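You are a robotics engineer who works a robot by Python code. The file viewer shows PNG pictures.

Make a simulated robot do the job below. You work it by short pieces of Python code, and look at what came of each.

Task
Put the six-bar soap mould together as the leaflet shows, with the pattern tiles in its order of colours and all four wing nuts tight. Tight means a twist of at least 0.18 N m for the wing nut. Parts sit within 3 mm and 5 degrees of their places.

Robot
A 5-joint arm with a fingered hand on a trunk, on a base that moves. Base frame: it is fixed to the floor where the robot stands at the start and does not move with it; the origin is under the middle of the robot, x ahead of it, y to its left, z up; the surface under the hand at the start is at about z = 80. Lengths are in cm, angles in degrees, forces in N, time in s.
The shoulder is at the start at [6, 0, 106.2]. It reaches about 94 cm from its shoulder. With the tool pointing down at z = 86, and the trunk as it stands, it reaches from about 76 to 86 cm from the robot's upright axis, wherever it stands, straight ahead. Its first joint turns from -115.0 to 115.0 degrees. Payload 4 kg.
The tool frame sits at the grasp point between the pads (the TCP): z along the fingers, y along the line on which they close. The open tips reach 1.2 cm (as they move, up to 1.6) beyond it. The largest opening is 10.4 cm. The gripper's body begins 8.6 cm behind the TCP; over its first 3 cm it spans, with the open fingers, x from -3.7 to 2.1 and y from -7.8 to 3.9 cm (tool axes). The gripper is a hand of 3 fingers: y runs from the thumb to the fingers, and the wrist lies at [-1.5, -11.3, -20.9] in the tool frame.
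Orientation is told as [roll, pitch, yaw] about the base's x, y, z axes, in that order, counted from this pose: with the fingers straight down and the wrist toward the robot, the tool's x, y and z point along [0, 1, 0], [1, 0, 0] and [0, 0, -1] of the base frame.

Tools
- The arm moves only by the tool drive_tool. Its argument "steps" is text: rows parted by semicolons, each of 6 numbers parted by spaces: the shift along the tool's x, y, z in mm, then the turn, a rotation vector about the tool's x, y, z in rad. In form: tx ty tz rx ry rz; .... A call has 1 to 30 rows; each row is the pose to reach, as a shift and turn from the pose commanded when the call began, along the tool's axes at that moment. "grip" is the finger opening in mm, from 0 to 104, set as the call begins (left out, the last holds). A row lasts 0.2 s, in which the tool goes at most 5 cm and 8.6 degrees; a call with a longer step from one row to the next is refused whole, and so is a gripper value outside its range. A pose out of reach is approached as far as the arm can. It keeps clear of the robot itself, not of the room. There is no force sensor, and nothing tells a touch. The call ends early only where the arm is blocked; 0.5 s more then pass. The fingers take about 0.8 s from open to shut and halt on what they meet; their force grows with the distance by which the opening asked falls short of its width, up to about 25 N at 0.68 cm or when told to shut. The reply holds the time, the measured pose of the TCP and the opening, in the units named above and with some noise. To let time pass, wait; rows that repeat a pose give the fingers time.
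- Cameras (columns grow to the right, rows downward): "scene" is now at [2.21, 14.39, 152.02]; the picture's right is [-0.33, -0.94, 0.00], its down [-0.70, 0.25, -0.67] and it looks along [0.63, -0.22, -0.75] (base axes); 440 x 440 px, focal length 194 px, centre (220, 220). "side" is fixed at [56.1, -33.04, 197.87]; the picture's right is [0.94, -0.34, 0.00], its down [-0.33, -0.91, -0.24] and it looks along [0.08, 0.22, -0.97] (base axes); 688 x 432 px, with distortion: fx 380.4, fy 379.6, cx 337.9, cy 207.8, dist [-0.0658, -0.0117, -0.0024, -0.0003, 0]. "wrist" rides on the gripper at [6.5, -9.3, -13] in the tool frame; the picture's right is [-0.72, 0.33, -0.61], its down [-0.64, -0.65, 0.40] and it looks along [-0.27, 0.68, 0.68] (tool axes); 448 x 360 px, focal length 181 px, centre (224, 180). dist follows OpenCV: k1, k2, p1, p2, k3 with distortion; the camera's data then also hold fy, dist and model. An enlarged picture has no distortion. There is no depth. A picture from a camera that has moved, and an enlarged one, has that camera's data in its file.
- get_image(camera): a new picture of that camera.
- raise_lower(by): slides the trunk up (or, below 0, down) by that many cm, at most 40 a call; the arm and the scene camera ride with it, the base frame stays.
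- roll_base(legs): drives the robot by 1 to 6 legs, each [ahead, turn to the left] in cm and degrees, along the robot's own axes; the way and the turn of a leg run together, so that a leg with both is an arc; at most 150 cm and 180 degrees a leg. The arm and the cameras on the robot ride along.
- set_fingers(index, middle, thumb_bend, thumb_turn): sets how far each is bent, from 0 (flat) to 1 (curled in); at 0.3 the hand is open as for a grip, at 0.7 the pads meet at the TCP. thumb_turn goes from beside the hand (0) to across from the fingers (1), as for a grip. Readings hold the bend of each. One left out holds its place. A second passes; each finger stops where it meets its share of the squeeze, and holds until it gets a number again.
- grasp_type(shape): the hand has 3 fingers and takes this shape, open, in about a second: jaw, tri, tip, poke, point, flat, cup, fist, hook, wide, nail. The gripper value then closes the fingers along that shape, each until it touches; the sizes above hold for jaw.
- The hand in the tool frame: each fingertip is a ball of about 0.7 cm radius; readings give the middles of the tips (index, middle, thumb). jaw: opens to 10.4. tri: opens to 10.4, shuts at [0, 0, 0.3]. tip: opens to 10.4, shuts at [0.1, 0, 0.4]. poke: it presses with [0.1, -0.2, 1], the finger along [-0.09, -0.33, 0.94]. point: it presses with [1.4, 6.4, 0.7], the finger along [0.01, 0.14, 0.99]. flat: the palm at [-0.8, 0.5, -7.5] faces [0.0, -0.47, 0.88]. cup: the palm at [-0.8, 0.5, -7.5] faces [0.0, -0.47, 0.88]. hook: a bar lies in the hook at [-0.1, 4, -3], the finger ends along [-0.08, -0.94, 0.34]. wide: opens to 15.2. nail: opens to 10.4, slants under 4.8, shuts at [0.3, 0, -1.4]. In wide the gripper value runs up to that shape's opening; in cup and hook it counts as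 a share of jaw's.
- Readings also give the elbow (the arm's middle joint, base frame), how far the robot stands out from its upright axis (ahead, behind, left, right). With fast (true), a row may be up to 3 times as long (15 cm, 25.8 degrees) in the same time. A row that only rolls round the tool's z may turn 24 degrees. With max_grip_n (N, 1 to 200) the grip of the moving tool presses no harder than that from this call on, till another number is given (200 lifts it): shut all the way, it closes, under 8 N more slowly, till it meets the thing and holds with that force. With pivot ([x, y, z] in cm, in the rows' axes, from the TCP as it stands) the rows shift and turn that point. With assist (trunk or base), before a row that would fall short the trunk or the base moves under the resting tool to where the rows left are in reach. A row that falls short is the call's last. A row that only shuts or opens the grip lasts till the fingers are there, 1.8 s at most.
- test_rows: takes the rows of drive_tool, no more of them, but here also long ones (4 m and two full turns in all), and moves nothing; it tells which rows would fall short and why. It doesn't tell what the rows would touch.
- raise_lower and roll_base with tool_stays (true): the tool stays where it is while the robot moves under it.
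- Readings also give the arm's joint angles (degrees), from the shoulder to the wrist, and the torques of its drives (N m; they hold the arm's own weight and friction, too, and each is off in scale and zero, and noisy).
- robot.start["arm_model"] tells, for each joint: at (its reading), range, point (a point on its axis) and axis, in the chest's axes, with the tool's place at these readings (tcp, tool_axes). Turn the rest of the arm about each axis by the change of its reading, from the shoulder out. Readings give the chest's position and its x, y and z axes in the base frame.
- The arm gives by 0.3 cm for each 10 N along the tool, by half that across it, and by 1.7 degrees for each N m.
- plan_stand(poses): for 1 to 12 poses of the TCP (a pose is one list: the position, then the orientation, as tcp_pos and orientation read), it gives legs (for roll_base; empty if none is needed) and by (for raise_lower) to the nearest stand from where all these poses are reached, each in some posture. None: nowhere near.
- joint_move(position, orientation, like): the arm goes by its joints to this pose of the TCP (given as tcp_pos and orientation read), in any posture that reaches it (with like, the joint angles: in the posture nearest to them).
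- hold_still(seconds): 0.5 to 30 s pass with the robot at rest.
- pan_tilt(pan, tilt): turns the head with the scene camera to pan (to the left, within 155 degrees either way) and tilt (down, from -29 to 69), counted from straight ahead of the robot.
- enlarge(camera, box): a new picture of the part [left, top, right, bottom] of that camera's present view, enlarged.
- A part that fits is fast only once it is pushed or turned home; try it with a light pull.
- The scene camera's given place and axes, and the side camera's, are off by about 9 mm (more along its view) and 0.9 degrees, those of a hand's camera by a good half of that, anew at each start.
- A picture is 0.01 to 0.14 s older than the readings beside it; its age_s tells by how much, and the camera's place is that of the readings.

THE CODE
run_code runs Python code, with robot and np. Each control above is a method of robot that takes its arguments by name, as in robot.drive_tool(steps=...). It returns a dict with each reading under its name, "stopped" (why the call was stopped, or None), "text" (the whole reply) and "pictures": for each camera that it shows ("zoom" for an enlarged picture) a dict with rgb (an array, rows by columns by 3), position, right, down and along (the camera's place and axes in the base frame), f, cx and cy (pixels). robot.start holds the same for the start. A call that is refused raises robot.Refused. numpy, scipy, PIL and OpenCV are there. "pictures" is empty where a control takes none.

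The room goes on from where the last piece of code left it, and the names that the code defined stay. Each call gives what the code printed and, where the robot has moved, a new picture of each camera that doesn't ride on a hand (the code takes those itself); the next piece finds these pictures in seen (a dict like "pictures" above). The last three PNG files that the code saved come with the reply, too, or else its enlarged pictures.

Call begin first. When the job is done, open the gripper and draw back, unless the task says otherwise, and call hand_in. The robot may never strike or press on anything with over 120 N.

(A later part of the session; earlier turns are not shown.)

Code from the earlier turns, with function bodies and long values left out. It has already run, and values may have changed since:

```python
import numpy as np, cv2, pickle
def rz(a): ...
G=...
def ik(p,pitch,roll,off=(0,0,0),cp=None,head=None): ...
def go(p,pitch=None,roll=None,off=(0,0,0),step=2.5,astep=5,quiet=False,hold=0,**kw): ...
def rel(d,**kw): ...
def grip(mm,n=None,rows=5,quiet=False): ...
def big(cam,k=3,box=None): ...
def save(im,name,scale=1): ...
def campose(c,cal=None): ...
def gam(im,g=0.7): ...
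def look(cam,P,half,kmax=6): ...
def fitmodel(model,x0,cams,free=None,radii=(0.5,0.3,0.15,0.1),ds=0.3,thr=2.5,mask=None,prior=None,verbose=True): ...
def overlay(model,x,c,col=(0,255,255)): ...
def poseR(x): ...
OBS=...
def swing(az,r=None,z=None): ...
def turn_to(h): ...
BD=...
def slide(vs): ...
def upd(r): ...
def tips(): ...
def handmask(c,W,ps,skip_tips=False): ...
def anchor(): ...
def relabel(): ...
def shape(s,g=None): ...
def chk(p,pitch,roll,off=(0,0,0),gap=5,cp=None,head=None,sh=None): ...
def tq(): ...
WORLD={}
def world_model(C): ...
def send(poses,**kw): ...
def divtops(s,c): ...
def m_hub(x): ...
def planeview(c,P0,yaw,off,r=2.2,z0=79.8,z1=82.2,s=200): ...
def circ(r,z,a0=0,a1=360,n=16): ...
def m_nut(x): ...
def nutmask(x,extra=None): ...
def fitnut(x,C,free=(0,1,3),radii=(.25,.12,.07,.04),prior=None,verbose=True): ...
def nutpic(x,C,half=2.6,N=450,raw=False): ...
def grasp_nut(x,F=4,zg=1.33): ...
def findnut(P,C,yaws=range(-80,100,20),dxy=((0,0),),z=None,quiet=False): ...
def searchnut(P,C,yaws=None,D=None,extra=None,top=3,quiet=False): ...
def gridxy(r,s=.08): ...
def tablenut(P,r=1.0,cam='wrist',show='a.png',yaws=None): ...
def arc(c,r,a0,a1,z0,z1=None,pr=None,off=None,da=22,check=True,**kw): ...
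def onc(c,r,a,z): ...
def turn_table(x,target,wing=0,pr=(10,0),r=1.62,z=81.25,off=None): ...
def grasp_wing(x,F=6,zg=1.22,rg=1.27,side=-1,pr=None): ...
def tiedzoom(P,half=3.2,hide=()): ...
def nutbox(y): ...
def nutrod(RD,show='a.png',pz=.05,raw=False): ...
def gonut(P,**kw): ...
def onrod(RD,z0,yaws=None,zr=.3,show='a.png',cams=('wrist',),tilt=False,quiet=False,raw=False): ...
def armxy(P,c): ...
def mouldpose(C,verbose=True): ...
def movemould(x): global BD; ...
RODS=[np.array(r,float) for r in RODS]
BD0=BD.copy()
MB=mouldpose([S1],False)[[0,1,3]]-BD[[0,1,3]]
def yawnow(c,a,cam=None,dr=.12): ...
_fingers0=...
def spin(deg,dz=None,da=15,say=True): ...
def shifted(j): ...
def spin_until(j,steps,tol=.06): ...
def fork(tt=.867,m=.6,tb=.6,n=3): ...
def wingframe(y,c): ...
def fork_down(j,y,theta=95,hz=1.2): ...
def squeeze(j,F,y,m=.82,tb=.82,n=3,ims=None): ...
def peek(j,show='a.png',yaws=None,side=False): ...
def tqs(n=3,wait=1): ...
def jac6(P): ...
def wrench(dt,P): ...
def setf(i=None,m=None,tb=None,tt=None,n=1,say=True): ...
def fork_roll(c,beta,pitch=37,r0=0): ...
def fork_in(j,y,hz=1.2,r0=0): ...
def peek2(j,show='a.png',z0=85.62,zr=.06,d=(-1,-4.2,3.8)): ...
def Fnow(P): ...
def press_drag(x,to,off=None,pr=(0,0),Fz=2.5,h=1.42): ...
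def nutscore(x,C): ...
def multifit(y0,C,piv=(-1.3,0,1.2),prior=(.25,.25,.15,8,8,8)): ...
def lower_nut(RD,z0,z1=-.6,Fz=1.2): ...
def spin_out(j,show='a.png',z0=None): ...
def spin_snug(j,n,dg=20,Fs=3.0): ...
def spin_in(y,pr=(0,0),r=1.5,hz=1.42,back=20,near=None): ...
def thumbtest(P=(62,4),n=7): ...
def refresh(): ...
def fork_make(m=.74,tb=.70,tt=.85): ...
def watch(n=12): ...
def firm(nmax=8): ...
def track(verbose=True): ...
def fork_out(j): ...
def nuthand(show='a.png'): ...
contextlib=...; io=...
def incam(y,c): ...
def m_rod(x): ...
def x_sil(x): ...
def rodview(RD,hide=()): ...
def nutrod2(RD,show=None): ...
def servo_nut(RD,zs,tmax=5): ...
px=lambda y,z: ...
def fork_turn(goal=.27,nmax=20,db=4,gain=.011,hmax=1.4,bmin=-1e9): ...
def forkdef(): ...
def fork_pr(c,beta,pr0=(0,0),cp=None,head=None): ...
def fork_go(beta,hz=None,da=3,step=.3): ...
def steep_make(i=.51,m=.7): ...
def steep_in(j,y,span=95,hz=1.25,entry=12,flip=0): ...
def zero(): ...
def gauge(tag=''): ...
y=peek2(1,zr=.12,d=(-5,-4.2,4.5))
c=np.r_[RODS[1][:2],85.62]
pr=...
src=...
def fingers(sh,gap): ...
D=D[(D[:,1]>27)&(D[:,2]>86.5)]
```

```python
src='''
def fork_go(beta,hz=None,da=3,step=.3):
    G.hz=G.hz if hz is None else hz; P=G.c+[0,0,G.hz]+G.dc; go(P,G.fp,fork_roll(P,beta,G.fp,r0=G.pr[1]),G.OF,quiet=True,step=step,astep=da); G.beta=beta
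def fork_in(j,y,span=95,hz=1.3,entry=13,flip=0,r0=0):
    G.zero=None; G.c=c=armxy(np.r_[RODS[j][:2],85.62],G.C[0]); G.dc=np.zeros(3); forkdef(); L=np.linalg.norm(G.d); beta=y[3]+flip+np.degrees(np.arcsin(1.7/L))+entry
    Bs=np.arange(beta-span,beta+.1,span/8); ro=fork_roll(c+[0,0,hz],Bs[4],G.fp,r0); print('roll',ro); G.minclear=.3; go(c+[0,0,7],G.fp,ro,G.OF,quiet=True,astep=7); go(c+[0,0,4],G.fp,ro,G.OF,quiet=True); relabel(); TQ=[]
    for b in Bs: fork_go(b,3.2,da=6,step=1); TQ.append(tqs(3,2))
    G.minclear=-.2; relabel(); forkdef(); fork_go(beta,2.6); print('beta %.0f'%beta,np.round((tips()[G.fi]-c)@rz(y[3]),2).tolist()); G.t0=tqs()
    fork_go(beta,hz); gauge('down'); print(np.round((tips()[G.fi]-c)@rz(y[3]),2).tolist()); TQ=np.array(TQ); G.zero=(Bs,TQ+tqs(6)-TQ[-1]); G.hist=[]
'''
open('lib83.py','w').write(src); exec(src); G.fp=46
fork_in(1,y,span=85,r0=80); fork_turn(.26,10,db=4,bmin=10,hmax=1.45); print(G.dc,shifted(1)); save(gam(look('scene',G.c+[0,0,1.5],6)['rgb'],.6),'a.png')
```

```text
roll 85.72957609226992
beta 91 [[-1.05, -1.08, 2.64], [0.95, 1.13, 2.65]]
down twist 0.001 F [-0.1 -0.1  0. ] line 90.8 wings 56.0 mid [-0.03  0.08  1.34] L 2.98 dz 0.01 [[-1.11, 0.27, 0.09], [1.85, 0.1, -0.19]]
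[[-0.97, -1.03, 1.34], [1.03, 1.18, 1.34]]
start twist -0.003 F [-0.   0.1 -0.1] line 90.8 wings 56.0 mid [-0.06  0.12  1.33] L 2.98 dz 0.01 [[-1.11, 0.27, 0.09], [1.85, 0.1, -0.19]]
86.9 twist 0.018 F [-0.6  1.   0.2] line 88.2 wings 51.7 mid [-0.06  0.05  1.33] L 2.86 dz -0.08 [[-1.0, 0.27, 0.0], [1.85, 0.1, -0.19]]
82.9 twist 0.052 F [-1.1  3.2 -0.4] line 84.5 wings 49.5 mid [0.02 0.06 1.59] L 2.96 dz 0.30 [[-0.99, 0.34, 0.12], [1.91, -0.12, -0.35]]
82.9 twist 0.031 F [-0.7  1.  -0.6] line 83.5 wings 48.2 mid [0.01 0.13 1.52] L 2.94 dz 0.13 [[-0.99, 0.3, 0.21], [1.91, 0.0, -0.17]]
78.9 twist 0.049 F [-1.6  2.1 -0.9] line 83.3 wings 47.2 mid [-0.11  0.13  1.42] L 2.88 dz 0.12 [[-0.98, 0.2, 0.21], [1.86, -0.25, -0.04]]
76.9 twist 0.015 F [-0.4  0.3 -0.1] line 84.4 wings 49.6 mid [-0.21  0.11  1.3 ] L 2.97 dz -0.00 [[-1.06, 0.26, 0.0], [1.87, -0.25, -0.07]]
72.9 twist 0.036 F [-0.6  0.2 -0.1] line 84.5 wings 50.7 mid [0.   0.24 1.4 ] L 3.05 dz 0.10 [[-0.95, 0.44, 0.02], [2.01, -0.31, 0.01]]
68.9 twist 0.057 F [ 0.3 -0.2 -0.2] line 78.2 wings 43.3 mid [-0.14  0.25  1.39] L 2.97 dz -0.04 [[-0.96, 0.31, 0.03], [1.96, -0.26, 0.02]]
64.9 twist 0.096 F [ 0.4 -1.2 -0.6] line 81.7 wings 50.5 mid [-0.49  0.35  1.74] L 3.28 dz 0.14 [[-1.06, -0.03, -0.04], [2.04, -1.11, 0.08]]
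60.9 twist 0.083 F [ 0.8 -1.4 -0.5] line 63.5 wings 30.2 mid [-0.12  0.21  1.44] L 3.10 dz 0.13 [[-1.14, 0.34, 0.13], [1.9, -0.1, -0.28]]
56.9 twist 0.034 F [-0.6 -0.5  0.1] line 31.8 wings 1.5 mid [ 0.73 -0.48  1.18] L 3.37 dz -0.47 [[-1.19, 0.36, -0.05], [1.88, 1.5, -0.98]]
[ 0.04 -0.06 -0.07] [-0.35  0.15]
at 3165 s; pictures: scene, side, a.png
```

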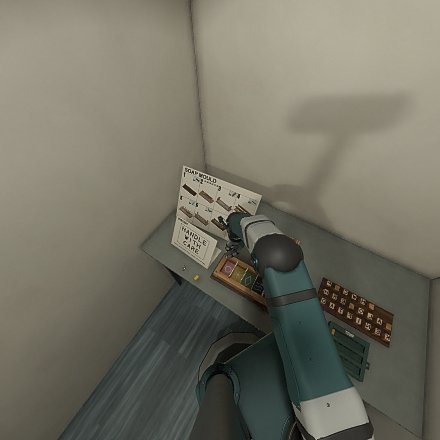

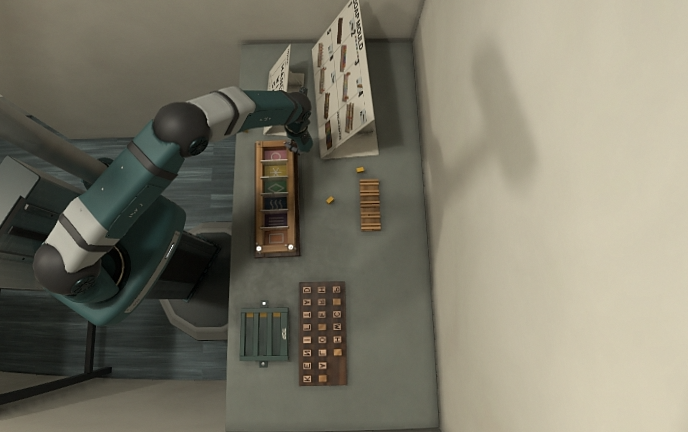

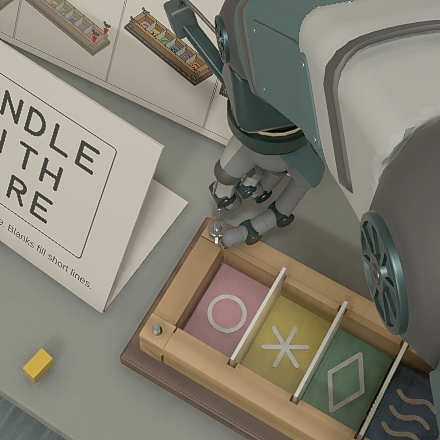

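```python
rel([0,0,3],step=.7,quiet=True); rel([0,0,3],quiet=True); G.minclear=.3; G.zero=None
go(RODS[1]+[-2,-5,8],0,0,quiet=True,astep=7); setf(None,.5,.35,.845,say=False); y=peek2(1,zr=.12,d=(-5,-4.2,4.5))
src='''
def steady(n=3):
    A=[]
    for k in range(n): send([G.cmd]); A.append(np.array(G.r['fingertips'])[G.fi])
    return np.ptp(A,axis=0).max()<.13
def settle(tries=3):
    for k in range(tries):
        refresh()
        for i in range(5):
            if steady(): break
        F,T=gauge('   settle')
        if T>.07 and i<4: break
    return F,T
def fork_turn(goal=.26,nmax=20,db=4,gain=.011,hmax=1.4,hmin=1.0,bmin=-1e9):
    F,T=gauge('start'); Tp=T
    for k in range(nmax):
        f=np.hypot(*F[:2]); G.hist.append((G.beta,T)); T_=tips()[G.fi]-G.c
        if len(G.hist)>1 and min(T,G.hist[-2][1]+.03)>=goal: print('reached'); return True
        if np.hypot(*T_.mean(0)[:2])>.85 or T_[:,2].max()>1.95: print('slipping'); return False
        if G.beta<=bmin+.5: print('end of stroke'); return False
        G.dc[:2]-=F[:2]*gain; H=T_[:,2]; G.dc[2]-=np.clip(min(H.max()-hmax,H.min()-hmin)*.4,-.07,.07)
        fork_go(max(bmin,G.beta-(db if f<2.2 else db/2 if f<3.2 else 0))); st=steady(); F,T=gauge('%.1f'%G.beta)
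        if not st or T<.6*Tp-.02 or T<.05: F,T=settle(2)
        Tp=T
        if np.abs(G.dc).max()>1.2: print('dc large',G.dc); break
    return False
'''
open('lib84.py','w').write(src); exec(src)
```

```text
mould step [-0.15  0.09  0.73] total [-0.28  0.58 -0.38]
 tie wrist [-0.06 -0.1  -0.13  0.  ]
search: score 2.61, best other yaw 1.62
nut: foot over wall -0.07 yaw 30.3 off [0.04 0.06] tilt  3173.9
at 3174 s; pictures: scene, side, a.png
```

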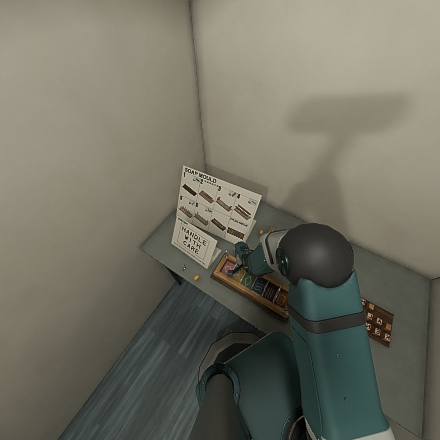

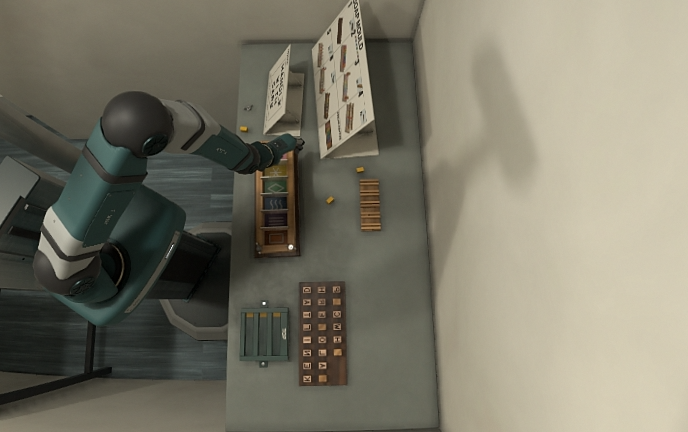

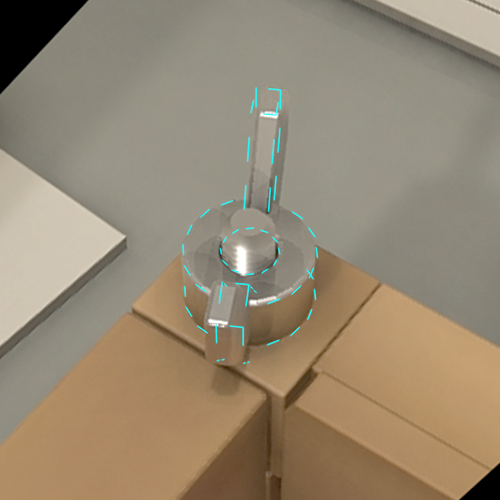

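```python
rel([0,-1,5],quiet=True); fork_make(m=.722,tb=.715,tt=.845); G.fp=50; fork_in(1,y,span=72,r0=90,hz=1.27)
fork_go(G.beta-13-11,da=6); F,T=settle(); save(gam(look('scene',G.c+[0,0,1.5],6)['rgb'],.6),'a.png'); print(shifted(1))
```

```text
[1.0, 0.72, 0.7, 0.9] [[0.59, -0.5, -5.78], [-1.13, 0.23, 0.03], [1.88, -0.78, 0.4]] d [ 3.01 -1.01  0.37] dz 0.31
roll 115.40064613294598
beta 75 [[-1.09, -1.05, 2.82], [1.16, 1.19, 2.5]]
down twist 0.010 F [ 0.  -0.1  0. ] line 75.1 wings 42.8 mid [0.05 0.23 1.29] L 3.18 dz -0.32 [[-1.13, 0.23, 0.03], [1.88, -0.78, 0.4]]
[[-0.97, -0.94, 1.45], [1.29, 1.3, 1.14]]
   settle twist 0.138 F [-0.5  0.1 -0.5] line 49.3 wings 20.4 mid [-0.04  0.31  1.51] L 3.51 dz -0.09 [[-1.22, 0.17, 0.14], [2.08, -1.04, 0.17]]
[-0.16 -0.02]
at 3225 s; pictures: scene, side, a.png
```

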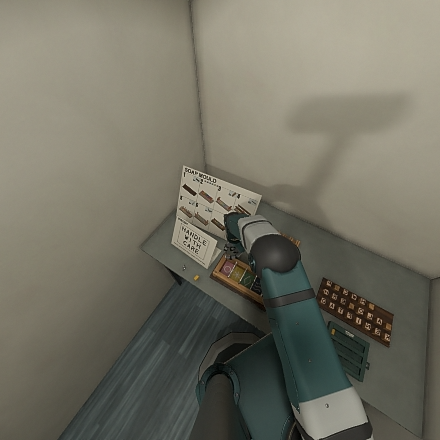

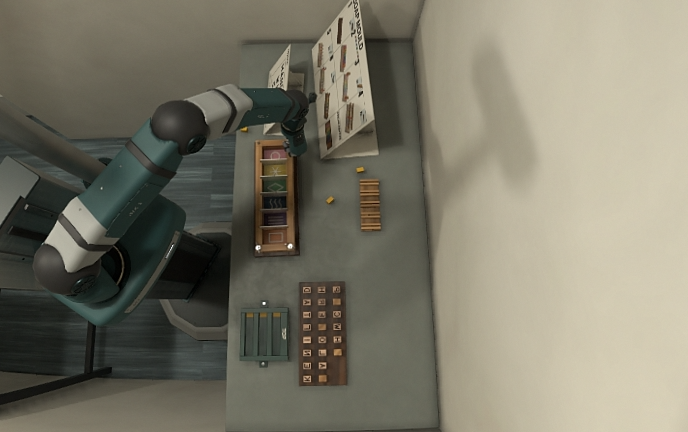

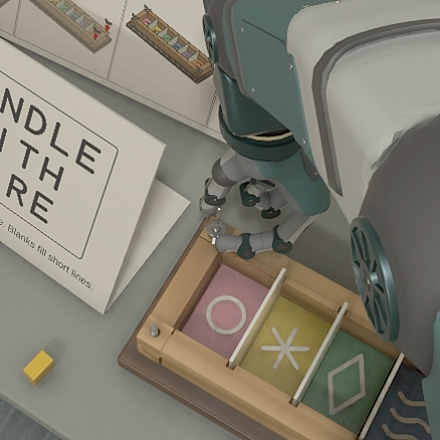

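```python
G.dc[:2]+=[-.15,-.1]; G.dc[2]-=.1; fork_go(G.beta-1); fork_turn(.26,7,db=4,bmin=12,hmax=1.45,hmin=1.15); print(G.dc,shifted(1)); save(gam(look('scene',G.c+[0,0,1.5],6)['rgb'],.6),'a.png')
```

```text
start twist 0.012 F [-5.4 -4.3  0. ] line 38.5 wings 7.6 mid [ 0.42 -0.06  1.26] L 3.31 dz -0.43 [[-1.13, 0.22, -0.06], [2.17, -0.29, -0.05]]
50.4 twist 0.009 F [-4.4 -3.8  0.6] line 39.1 wings 5.9 mid [ 0.31 -0.16  1.31] L 3.10 dz -0.45 [[-1.13, 0.22, -0.06], [1.97, -0.26, 0.0]]
   settle twist -0.002 F [-1.6 -0.7 -0.4] line 37.5 wings 4.7 mid [ 0.1  -0.18  1.23] L 3.13 dz -0.47 [[-1.13, 0.22, -0.06], [2.01, -0.19, -0.05]]
   settle twist -0.003 F [-0.3  0.1 -0.1] line 49.5 wings 18.2 mid [-0.08  0.08  1.29] L 3.28 dz -0.37 [[-1.13, 0.22, -0.06], [1.99, -0.81, 0.25]]
46.4 twist -0.012 F [-0.   0.1 -0.2] line 44.8 wings 13.5 mid [0.06 0.02 1.38] L 3.27 dz -0.34 [[-1.13, 0.22, -0.06], [1.99, -0.8, 0.19]]
   settle twist 0.003 F [-0.1  0.1 -0.1] line 44.8 wings 13.5 mid [0.04 0.02 1.36] L 3.27 dz -0.34 [[-1.13, 0.22, -0.06], [1.99, -0.8, 0.19]]
   settle twist 0.009 F [-0.2  0.1 -0.1] line 44.8 wings 13.5 mid [0.04 0.02 1.36] L 3.27 dz -0.34 [[-1.13, 0.22, -0.06], [1.99, -0.8, 0.19]]
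42.4 twist 0.010 F [-0.1  0.1 -0.2] line 40.6 wings 9.4 mid [-0.03  0.03  1.39] L 3.28 dz -0.32 [[-1.13, 0.22, -0.06], [1.99, -0.8, 0.19]]
   settle twist 0.006 F [-0.1  0.1 -0.3] line 40.6 wings 9.4 mid [-0.03  0.03  1.39] L 3.28 dz -0.32 [[-1.13, 0.22, -0.06], [1.99, -0.8, 0.19]]
   settle twist -0.010 F [-0.1  0.1 -0.1] line 40.6 wings 9.4 mid [-0.03  0.03  1.39] L 3.28 dz -0.32 [[-1.13, 0.22, -0.06], [1.99, -0.8, 0.19]]
38.4 twist -0.020 F [-0.  -0.  -0.2] line 36.9 wings 5.7 mid [0.02 0.04 1.37] L 3.28 dz -0.33 [[-1.13, 0.22, -0.06], [1.99, -0.8, 0.19]]
   settle twist -0.005 F [-0.1  0.2  0. ] line 36.9 wings 5.7 mid [-0.02  0.02  1.31] L 3.28 dz -0.33 [[-1.13, 0.22, -0.06], [1.99, -0.8, 0.19]]
   settle twist -0.011 F [-0.1  0.1 -0.2] line 36.9 wings 5.7 mid [-0.    0.04  1.32] L 3.28 dz -0.33 [[-1.13, 0.22, -0.06], [1.99, -0.8, 0.19]]
34.4 twist 0.001 F [-0.1  0.  -0.2] line 32.8 wings 1.6 mid [-0.08  0.12  1.37] L 3.28 dz -0.31 [[-1.13, 0.22, -0.06], [1.99, -0.8, 0.19]]
   settle twist -0.011 F [-0.1 -0.  -0.2] line 32.8 wings 1.6 mid [-0.08  0.12  1.37] L 3.28 dz -0.31 [[-1.13, 0.22, -0.06], [1.99, -0.8, 0.19]]
   settle twist 0.017 F [-0.1  0.1 -0.1] line 32.8 wings 1.6 mid [-0.06  0.15  1.36] L 3.28 dz -0.31 [[-1.13, 0.22, -0.06], [1.99, -0.8, 0.19]]
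30.4 twist 0.028 F [-0.   1.1 -0.7] line 28.7 wings -2.7 mid [ 0.05 -0.01  1.24] L 3.26 dz -0.19 [[-1.1, 0.26, 0.05], [1.99, -0.8, 0.19]]
   settle twist 0.018 F [-0.1  0.3 -0.3] line 28.2 wings -3.6 mid [-0.06  0.03  1.24] L 3.23 dz -0.21 [[-1.06, 0.25, 0.04], [2.01, -0.76, 0.19]]
   settle twist 0.006 F [-0.1  0.  -0.4] line 30.0 wings -0.6 mid [-0.08 -0.04  1.26] L 3.34 dz -0.26 [[-1.14, 0.35, -0.06], [2.01, -0.76, 0.19]]
26.4 twist -0.015 F [-0.6  0.2 -0.4] line 26.1 wings -6.3 mid [ 0.08 -0.06  1.25] L 3.17 dz -0.18 [[-0.97, 0.33, -0.01], [2.01, -0.76, 0.19]]
   settle twist -0.012 F [-0.2  0.7 -0.8] line 24.7 wings -6.3 mid [-0.   -0.1   1.33] L 3.30 dz -0.20 [[-1.12, 0.3, 0.01], [2.01, -0.76, 0.19]]
   settle twist 0.023 F [-0.5  0.5 -0.6] line 26.9 wings -6.5 mid [0.13 0.04 1.22] L 3.09 dz -0.16 [[-0.89, 0.29, 0.0], [1.99, -0.81, 0.21]]
[-0.08 -0.06 -0.09] [-0.05  0.11]
at 3314 s; pictures: scene, side, a.png
```

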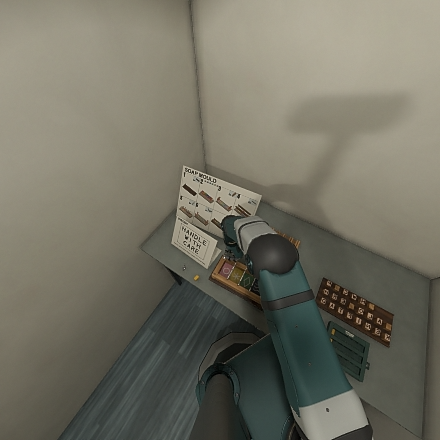

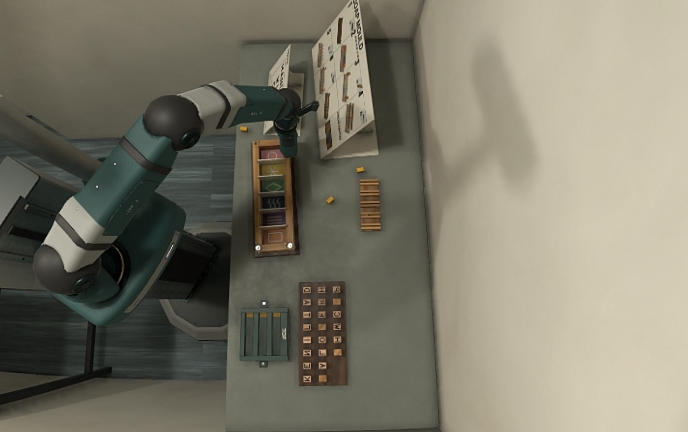

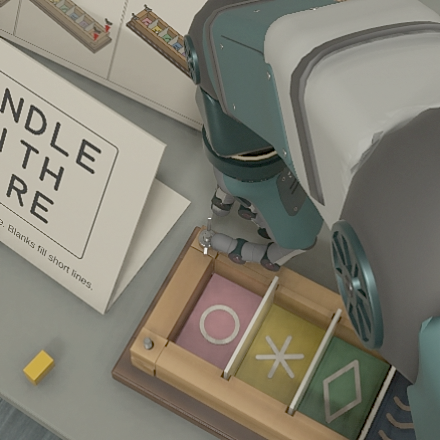

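```python
rel([0,0,3],step=.7,quiet=True); rel([0,0,3],quiet=True); G.minclear=.3; G.zero=None
go([44,22,98],0,0,quiet=True,astep=7); setf(None,.5,.35,.845,say=False); go([38,40,112],0,0,quiet=True)
s=big('side',6,(235,135,310,275)); best=[]
E,B=world_model(campose(s)[0]); E=[e for e in E if min(e[0][2],e[1][2])>3.4]
for du,da in((0,0),(-.3,1),(-.5,2),(-.7,3),(-.3,3)):
    x0=np.r_[BD[:3]+[du,0,0],BD[3]+da,0,0]; x=fitmodel(lambda x:(E,B,poseR(x),x[:3]),x0,[s],free=[0,1,3],radii=(.4,.25,.15,.08),thr=1.5,mask=handmask,verbose=True,ds=.25)
save(gam(overlay(lambda x:(E,B,poseR(x),x[:3]),x,s)['rgb'],.7),'a.png'); print(BD,MB)
```

```text
fit [46.   18.5  82.02  1.24  0.    0.  ] n 877 med 0.039
fit [45.57 18.52 82.02  2.24  0.    0.  ] n 968 med 0.036
fit [45.36 18.51 82.02  3.17  0.    0.  ] n 1131 med 0.022
fit [45.36 18.51 82.02  3.17  0.    0.  ] n 1131 med 0.022
fit [45.66 18.24 82.02  4.43  0.    0.  ] n 900 med 0.033
[46.13 18.14 82.02  1.51  0.    0.   13.58 37.78  7.59  5.1   5.3   4.75 16.8 ] [-0.03  0.03 -0.04]
at 3327 s; pictures: scene, side, a.png
```

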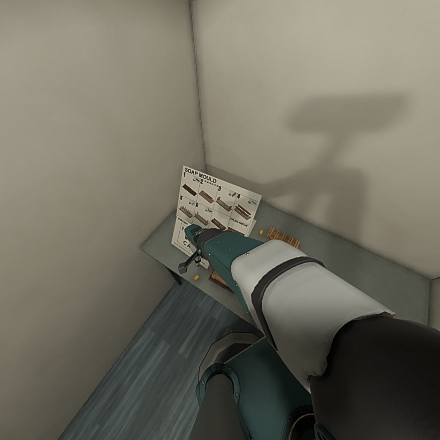

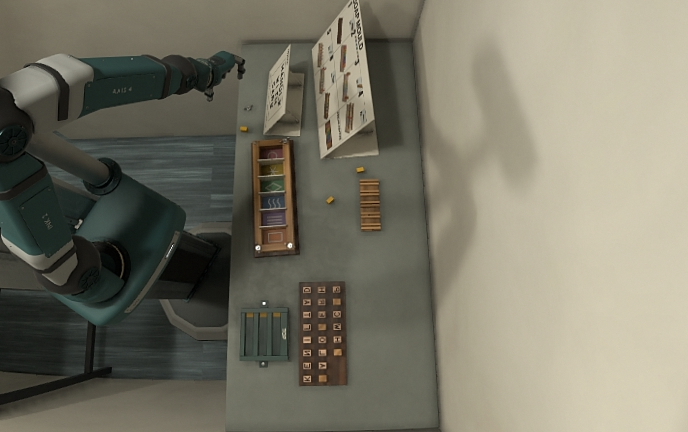

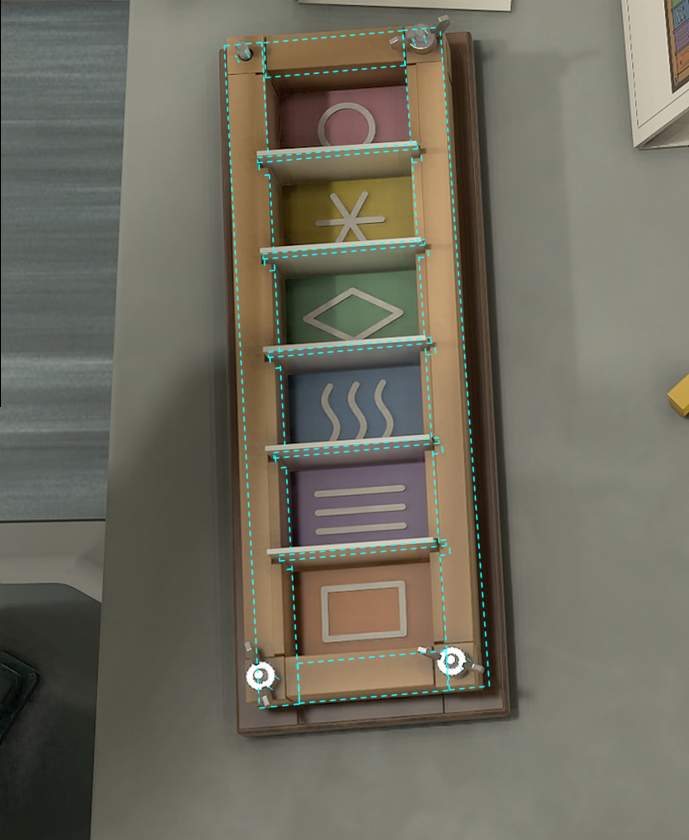

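```python
x=np.r_[45.36,18.51,82.02,3.17,0,0]; x[[0,1,3]]-=MB; movemould(x); track(); print(np.round(RODS,2))
go([52,22,113],0,0,quiet=True); shape('jaw',100); shape('tip',45); turn_to(-90); swing(0); slide(25); anchor(); upd(robot.pan_tilt(pan=80,tilt=62))
go([50,27,100],0,0,quiet=True); y=peek2(1,zr=.12,d=(-1,-4.2,4.2)); print(G.r['fingertips'])
```

```text
mould step [ 0. -0.  0.] total [-1.02  0.91  1.32]
[[39.71 34.96 86.94]
 [49.12 35.49 86.94]
 [41.59  1.5  86.94]
 [51.09  2.05 86.94]]
base [  8.13  30.65 128.14] head -90.2 shoulder [  8.11  24.65 128.14]
mould step [ 0.   -0.01 -0.01] total [-1.01  0.9   1.31]
 tie wrist [ 0.17 -0.06 -0.1   0.27]
search: score 3.42, best other yaw 1.49
nut: foot over wall -0.02 yaw 25.0 off [-0.06  0.01] tilt  3349.5
[[0.03, 2.98, 0.39], [-0.91, -0.24, -4.59], [-0.03, -3.08, 0.32]]
at 3350 s; pictures: scene, side, a.png
```

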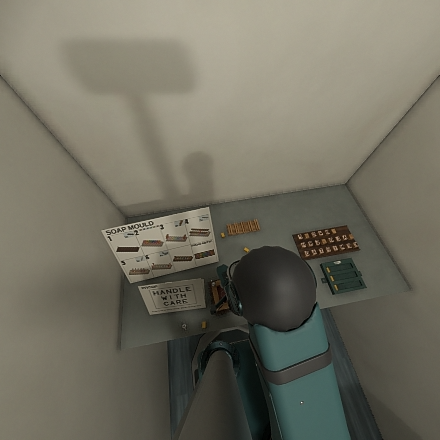

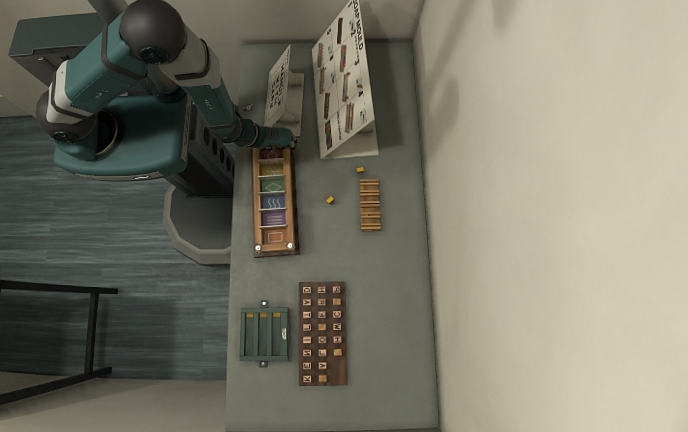

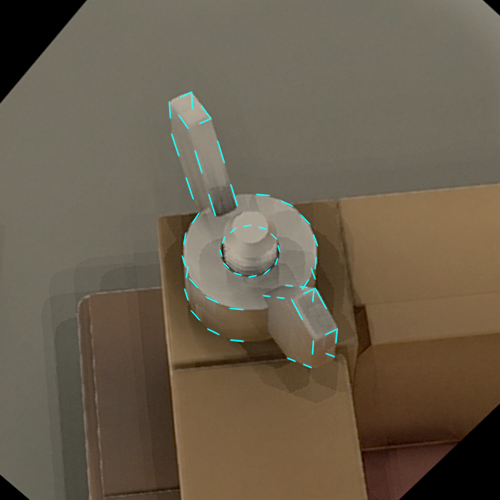

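```python
src='''
def fork_go(beta,hz=None,da=3,step=.3):
    G.hz=G.hz if hz is None else hz; P=G.c+[0,0,G.hz]+G.dc; pr=fork_pr(P,beta,G.pr) if G.fp is None else (G.fp,fork_roll(P,beta,G.fp,r0=G.pr[1]))
    go(P,*pr,G.OF,quiet=True,step=step,astep=da); G.beta=beta
def gauge(tag=''):
    if tag!='down': zero()
    dt=tqs()-G.t0; F,T,M=wrench(dt,G.c+[0,0,1.3]); T_=tips()[G.fi]-G.c; d=T_[1]-T_[0]; b=np.degrees(np.arctan2(d[1],d[0]))
    print(tag,'twist %.3f'%T,'F',np.round(F,1),'line %.1f'%b,'mid',np.round(T_.mean(0),2),'L %.2f dz %.2f'%(np.hypot(*d[:2]),d[2]),[G.r['fingertips'][i] for i in G.fi]); return F,T
def pinch_in(j,y,span=48,hz=1.3,bias=4):
    G.zero=None; G.fp=None; G.p0=0; G.fi=[2,0]; G.OF=np.array([0,-.04,.35]); G.d=np.array([.06,4.76,.06]); G.dc=np.zeros(3)
    G.c=c=armxy(np.r_[(RODS[j][:2]+y[:2])/2,85.62],G.C[0]); az=ik(c,0,0)[3]; beta=az+(y[3]-az+70)%180-70+bias
    Bs=np.arange(beta-span,beta+.1,span/6); G.minclear=.3; go(c+[0,0,4.2],*fork_pr(c,Bs[3]),G.OF,quiet=True); relabel(); TQ=[]
    for b in Bs: fork_go(b,3.2,da=6,step=1); TQ.append(tqs(3,2))
    G.minclear=-.2; relabel(); fork_go(beta,2.6); send([G.cmd]*2); print('beta %.0f az %.0f'%(beta,az),np.round(G.pr,1),np.round((tips()[G.fi]-c)@rz(y[3]),2).tolist()); G.t0=tqs(); relabel()
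    fork_go(beta,hz); gauge('down'); print(np.round((tips()[G.fi]-c)@rz(y[3]),2).tolist()); TQ=np.array(TQ); G.zero=(Bs,TQ+tqs(6)-TQ[-1]); G.hist=[]
def pinch_turn(goal=.26,nmax=10,db=3,gain=.012,bmin=-1e9):
    F,T=gauge('start')
    for k in range(nmax):
        f=np.hypot(*F[:2]); G.hist.append((G.beta,T))
        if len(G.hist)>1 and min(T,G.hist[-2][1]+.03)>=goal: print('reached'); return True
        if G.r['finger_gap']<2.6: print('off the wing ends'); return False
        if G.beta<=bmin+.5: print('end of stroke'); return False
        G.dc[:2]-=F[:2]*gain; G.dc[2]-=np.clip(F[2]*.008,-.04,.04)
        fork_go(max(bmin,G.beta-(db if f<2.2 else db/2 if f<3.2 else 0))); F,T=gauge('%.1f'%G.beta)
    return False
'''
open('lib85.py','w').write(src); exec(src)
pinch_in(1,y); a=look('wrist',G.c+[0,0,1.3],4.5); grip(0,200,rows=10); gauge('shut'); b=look('wrist',G.c+[0,0,1.3],4.5); save(np.hstack([gam(a['rgb'],.6),gam(b['rgb'],.6)]),'a.png'); print(shifted(1))
```

```text
beta 29 az 13 [ -2.1 -17.5] [[-3.15, -0.16, 2.5], [3.01, 0.25, 2.55]]
down twist 0.013 F [-0.7 -0.3  1.2] line 27.7 mid [-0.05 -0.08  1.34] L 6.00 dz 0.08 [[0.02, -3.14, 0.37], [-0.03, 2.86, 0.39]]
[[-3.08, -0.19, 1.3], [2.92, 0.09, 1.38]]
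grip 2.66 [0.59, 1.0, 0.59, 1.0] [[-0.07, 2.21, 0.43], [-0.96, -0.21, -5.95], [-0.01, -2.08, 0.27]]
shut twist -0.025 F [-1.3 -0.5  0.9] line 27.1 mid [0.07 0.04 1.33] L 4.29 dz -0.09 [[-0.01, -2.08, 0.27], [-0.07, 2.21, 0.43]]
[-0.01  0.  ]
at 3379 s; pictures: scene, side, a.png
```

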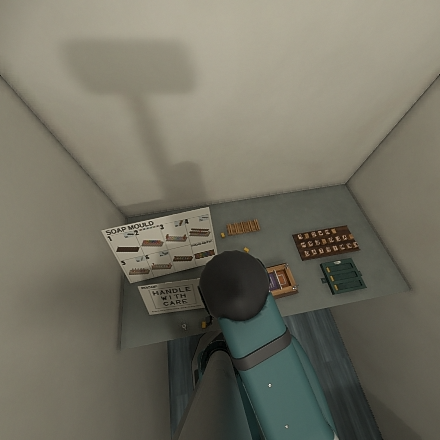

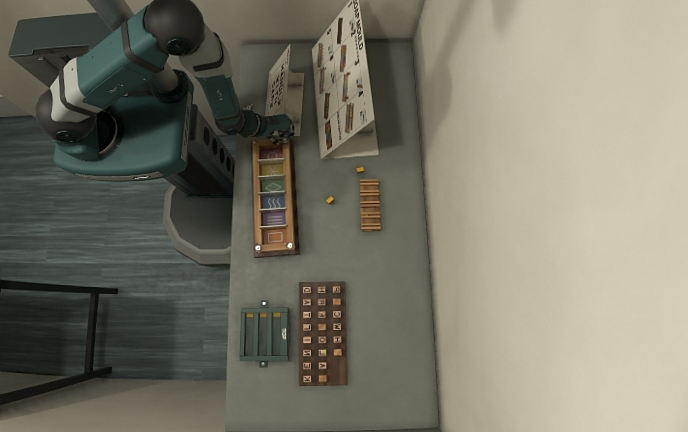

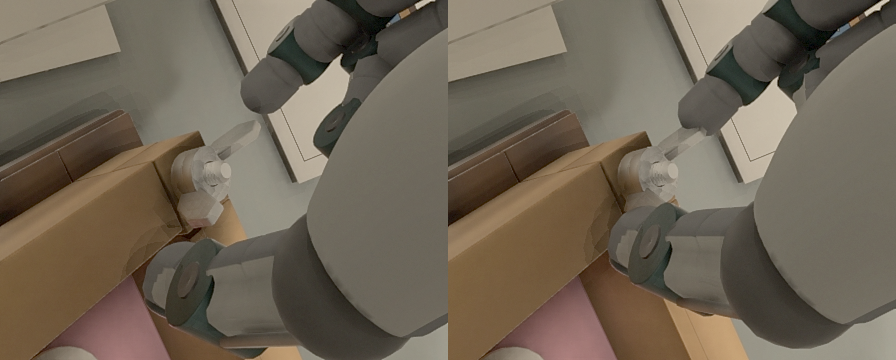

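```python
src=open('lib85.py').read().replace("G.r['finger_gap']<2.6","np.linalg.norm(np.diff(np.array(G.r['fingertips'])[G.fi],axis=0))<3.75"); open('lib85.py','w').write(src); exec(src)
pinch_turn(.26,9,bmin=-19); print(G.dc,shifted(1)); b=look('wrist',G.c+[0,0,1.3],4.5); save(gam(b['rgb'],.6),'a.png')
```

```text
start twist -0.025 F [-1.3 -0.5  0.8] line 28.3 mid [0.02 0.05 1.35] L 4.14 dz -0.08 [[-0.01, -2.08, 0.27], [0.02, 2.06, 0.41]]
26.0 twist -0.021 F [ 2.8 -0.3 -1.3] line 28.1 mid [ 0.14 -0.05  1.37] L 4.15 dz -0.07 [[-0.18, -2.08, 0.31], [0.02, 2.06, 0.41]]
24.5 twist 0.017 F [-0.4 -1.3  0. ] line 24.9 mid [ 0.1  -0.03  1.44] L 4.11 dz -0.15 [[-0.07, -2.05, 0.2], [0.02, 2.06, 0.41]]
21.5 twist 0.170 F [-2.1  0.8  0.8] line 20.8 mid [0.03 0.05 1.39] L 4.16 dz 0.06 [[-0.09, -2.1, 0.35], [-0.12, 2.06, 0.35]]
20.0 twist -0.022 F [-3.5 -3.4 -8.3] line 27.3 mid [0.26 0.26 2.12] L 1.09 dz 0.03 [[0.07, -0.43, 0.12], [0.22, 0.65, 0.1]]
off the wing ends
[ 0.01  0.02 -0.  ] [-0.16 -0.18]
at 3391 s; pictures: scene, side, a.png
```

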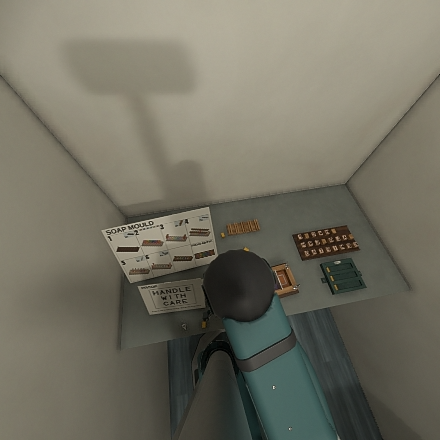

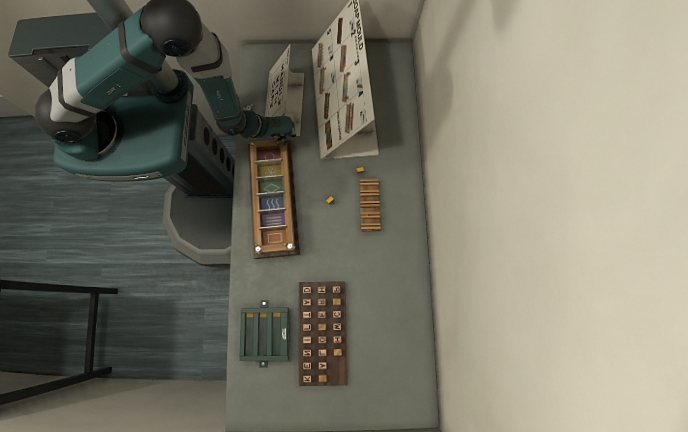

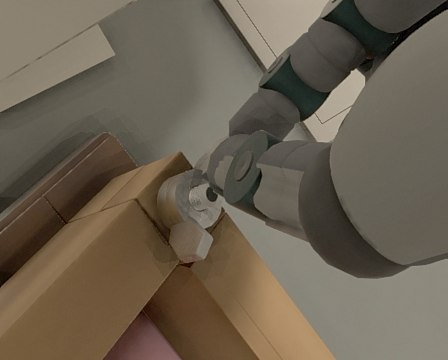

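```python
rel([0,0,1.5],step=.5,quiet=True); grip(45,quiet=True); rel([0,0,2],quiet=True); G.minclear=.3; G.zero=None
src='''
def track(verbose=True):
    s=big('side',6,(235,135,310,275)); b0=BD.copy(); E,B=world_model(campose(s)[0]); E=[e for e in E if min(e[0][2],e[1][2])>3.4]; out=[]
    for du,dv,da in((0,0,0),(-.3,0,1),(.3,0,-1),(-.3,0,-1),(.3,0,1),(0,.4,0),(0,-.4,0)):
        x0=np.r_[BD[:3]+[du,dv,0],BD[3]+da,0,0]; f=io.StringIO()
        with contextlib.redirect_stdout(f): x=fitmodel(lambda x:(E,B,poseR(x),x[:3]),x0,[s],free=[0,1,3],radii=(.35,.2,.12,.08),thr=1.5,mask=handmask,verbose=True,ds=.3)
        w=f.getvalue().split(); out.append((int(w[w.index('n')+1]),x))
    x=max(out,key=lambda o:o[0])[1]; x[[0,1,3]]-=MB; movemould(x)
    if verbose: print('mould step',np.round((x-b0[:6])[[0,1,3]],2),'total',np.round(x[[0,1,3]]-BD0[[0,1,3]],2))
    return s
'''
open('lib86.py','w').write(src); exec(src)
y=peek2(1,zr=.12,d=(-1,-4.2,4.2)); c=np.r_[RODS[1][:2],85.62]
for b in(y[3]+18,y[3]): chk(c+[0,0,1.05],*fork_pr(c,b),G.OF,gap=4.5)
```

```text
mould step [-0.43 -0.23  1.38] total [-1.44  0.67  2.7 ]
 tie wrist [ 0.09  0.02 -0.09  0.14]
search: score 3.29, best other yaw 1.55
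nut: foot over wall -0.00 yaw 26.0 off [-0.02 -0.01] tilt  3396.5
q [-106.4   59.1  131.7  -54.3  -35. ] ok az 16.2 {'proof': -0.4, 'mould': 0.8, 'divs': 3.4}
q [-104.3   56.8  130.1  -45.6  -14.1] ok az 14.2 {'proof': 0.8, 'mould': 1.2, 'divs': 4.2}
at 3397 s; pictures: scene, side, a.png
```

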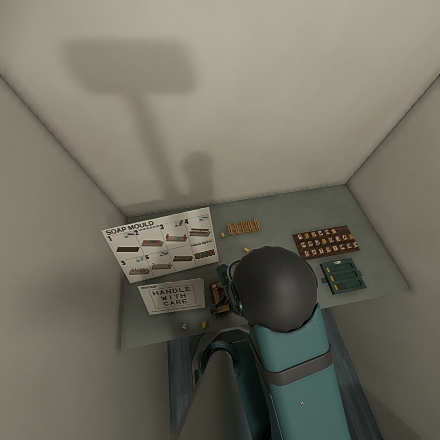

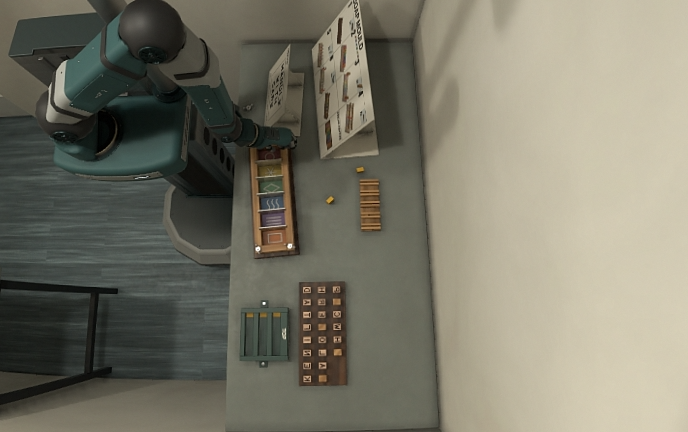

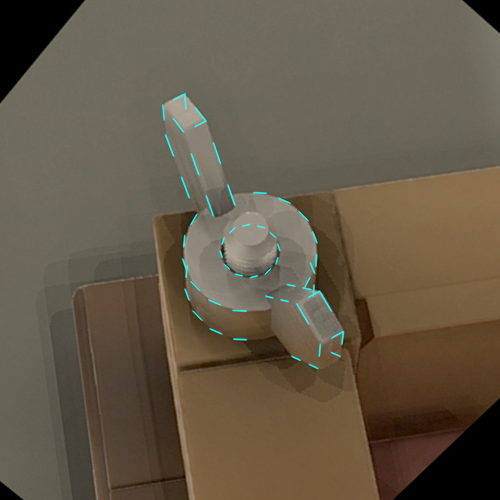

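```python
go([48,22,97],0,0,quiet=True); shape('point'); send([G.cmd]*3); OPn=np.array(G.r['fingertips'][0]); print(OPn)
mf=lambda a,b,z:np.r_[BD[:2]+rz(BD[3])[:2,:2]@[a,b],z]
print('rods in mould frame',[np.round(rz(BD[3]).T@(r-BD[:3]),2)[:2] for r in RODS]); print({k:np.round(rz(BD[3]).T@(y_[:3]-BD[:3]),2) for k,(m_,y_) in WORLD.items()})
for pi in(0,10,20): chk(mf(0,-13.5,84.9),pi,0,OPn); chk(mf(0,-17.0,84.9),pi,0,OPn)
```

```text
[1.22 6.36 0.04]
rods in mould frame [array([-4.75, 16.78]), array([ 4.67, 16.78]), array([ -4.75, -16.73]), array([  4.76, -16.72])]
{'pink': array([-0.09, 13.29,  0.8 ]), 'yellow': array([-0.08,  8.03,  0.8 ]), 'green': array([-0.09,  2.69,  0.8 ]), 'blue': array([-0.04, -2.68,  0.8 ]), 'purple': array([ 0.03, -7.92,  0.8 ]), 'orange': array([  0.08, -13.27,   0.8 ]), 'endR': array([  0.06, -16.8 ,   3.6 ]), 'endL': array([ 0.02, 16.77,  3.6 ]), 'far': array([ 4.78, -0.02,  3.6 ]), 'near': array([-4.73, -0.  ,  3.6 ]), 'div0': array([ 0.07, 10.59,  5.  ]), 'div1': array([0.09, 5.29, 5.  ]), 'div2': array([ 0.11, -0.01,  5.  ]), 'div3': array([ 0.13, -5.31,  5.  ]), 'div4': array([  0.14, -10.61,   5.  ])}
q [-58.9  61.5 135.2 -53.7   0. ] ok az -31.3 {'mould': 1.7, 'divs': 1.2}
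q [-55.3  60.9 132.4 -50.2   0. ] ok az -34.9 {'mould': 0.7, 'divs': 2.2}
q [-58.9  55.2 132.5 -34.8   0. ] ok az -31.3 {'mould': 2.3, 'divs': 1.8}
q [-55.3  55.2 129.4 -31.6   0. ] ok az -34.9 {'mould': 1.4, 'divs': 2.8}
q [-58.9  51.7 127.4 -16.1   0. ] ok az -31.3 {'mould': 2.7, 'divs': 1.9}
q [-55.3  52.3 123.9 -13.2   0. ] ok az -34.9 {'mould': 2.2, 'divs': 3.6}
at 3400 s; pictures: scene, side
```

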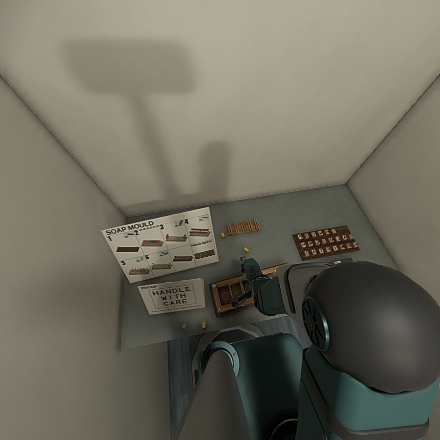

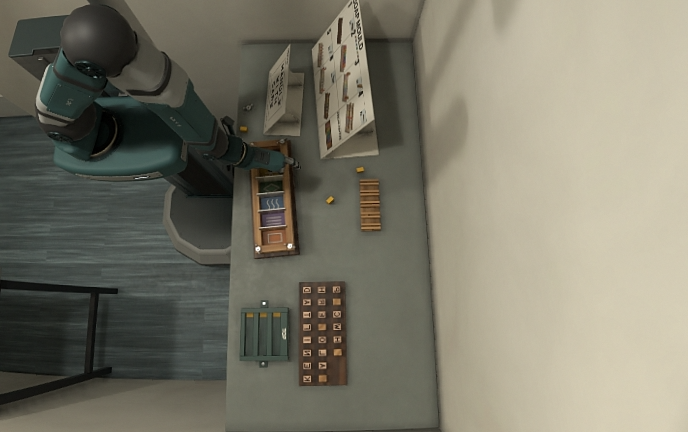

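```python
P0=mf(0,-14.2,84.9); P1=mf(0,-17.3,84.9); G.minclear=0
go(P0+[0,0,7],15,0,OPn,quiet=True); go(P0+[0,0,3],15,0,OPn,quiet=True); relabel(); go(P0,15,0,OPn,quiet=True,step=.7); G.t0=tqs()
for s_ in(.35,.6,.8,1): go(P0+(P1-P0)*s_,15,0,OPn,quiet=True,step=.25); print(np.round(Fnow(P0),1),np.round(tips()[0]-P0,2))
go(P1+[0,.8,0],15,0,OPn,quiet=True,step=.4); rel([0,0,6],step=1,quiet=True); go([40,18,100],0,0,OPn,quiet=True) if False else None
go([52,-12,98],0,0,OPn,quiet=True); s=track(); save(gam(s['rgb'],.7),'a.png')
```

```text
[ 0.6 -1.2 -0.7] [ 0.06 -0.77  0.14]
[ 6.  -9.4 -4.7] [ 0.07 -0.99  0.04]
[ 3.1 -6.8 -2.6] [ 0.29 -1.81  0.08]
[ 5.5 -9.  -4.6] [ 0.26 -2.09  0.09]
mould step [ 0.08 -0.41  0.06] total [-1.36  0.26  2.76]
at 3421 s; pictures: scene, side, a.png
```

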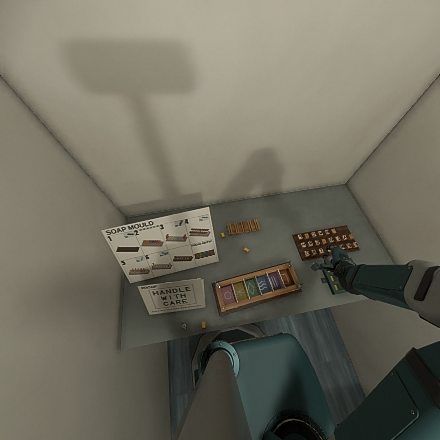

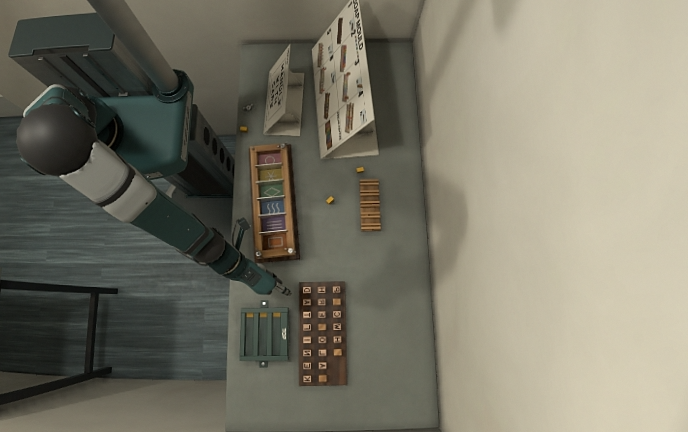

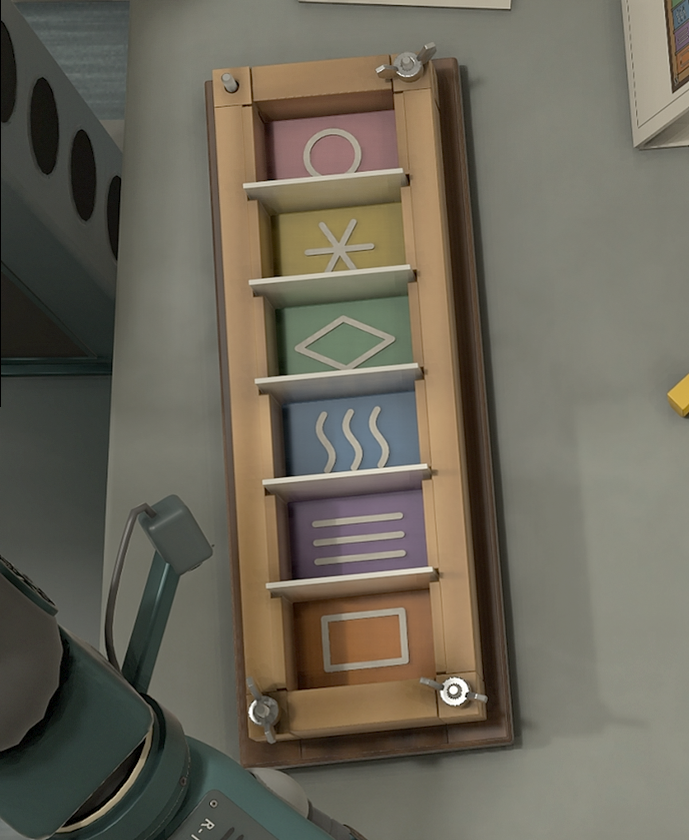

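```python
src=open('lib86.py').read().replace("def track(verbose=True):","def track(verbose=True,guess=(0,0,0)):").replace("x0=np.r_[BD[:3]+[du,dv,0],BD[3]+da,0,0]","x0=np.r_[BD[:3]+[du+guess[0],dv+guess[1],0],BD[3]+da+guess[2],0,0]").replace("if verbose: print('mould step',","if verbose: print('n',max(o[0] for o in out),'mould step',"); open('lib86.py','w').write(src); exec(src)
s=track(guess=(0,-.8,0))
P0=mf(2.0,13.3,84.9); P1=mf(5.6,13.3,84.9)
go([46,20,98],0,0,OPn,quiet=True); go(P0+[0,0,7],12,0,OPn,quiet=True); go(P0+[0,0,3],12,0,OPn,quiet=True); relabel(); go(P0,12,0,OPn,quiet=True,step=.7); G.t0=tqs()
for s_ in(.35,.6,.8,1): go(P0+(P1-P0)*s_,12,0,OPn,quiet=True,step=.25); print(np.round(Fnow(P0),1),np.round(tips()[0]-P0,2))
go(P1+[-1.2,0,0],12,0,OPn,quiet=True,step=.4); rel([0,0,6],step=1,quiet=True)
go([52,-12,98],0,0,OPn,quiet=True); s=track(guess=(.7,0,-3.5)); E,B=world_model(campose(s)[0]); E=[e for e in E if min(e[0][2],e[1][2])>3.4]
save(gam(overlay(lambda x:(E,B,poseR(x),x[:3]),np.r_[BD[:4],0,0],s)['rgb'],.7),'a.png')
```

```text
n 925 mould step [ 0.08 -0.97  0.02] total [-1.28 -0.71  2.78]
Traceback (most recent call last):
  File "code304", line 4, in <module>
    go([46,20,98],0,0,OPn,quiet=True); go(P0+[0,0,7],12,0,OPn,quiet=True); go(P0+[0,0,3],12,0,OPn,quiet=True); relabel(); go(P0,12,0,OPn,quiet=True,step=.7); G.t0=tqs()
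    ~~^^^^^^^^^^^^^^^^^^^^^^^^^^^^^^^
AssertionError: ('out of reach', 9, 14, array([-64.57,  33.04, 147.07, -37.11,   0.  ]))
at 3421 s; pictures: 6746_zoom.png, 6747_zoom.png, 6748_zoom.png
```

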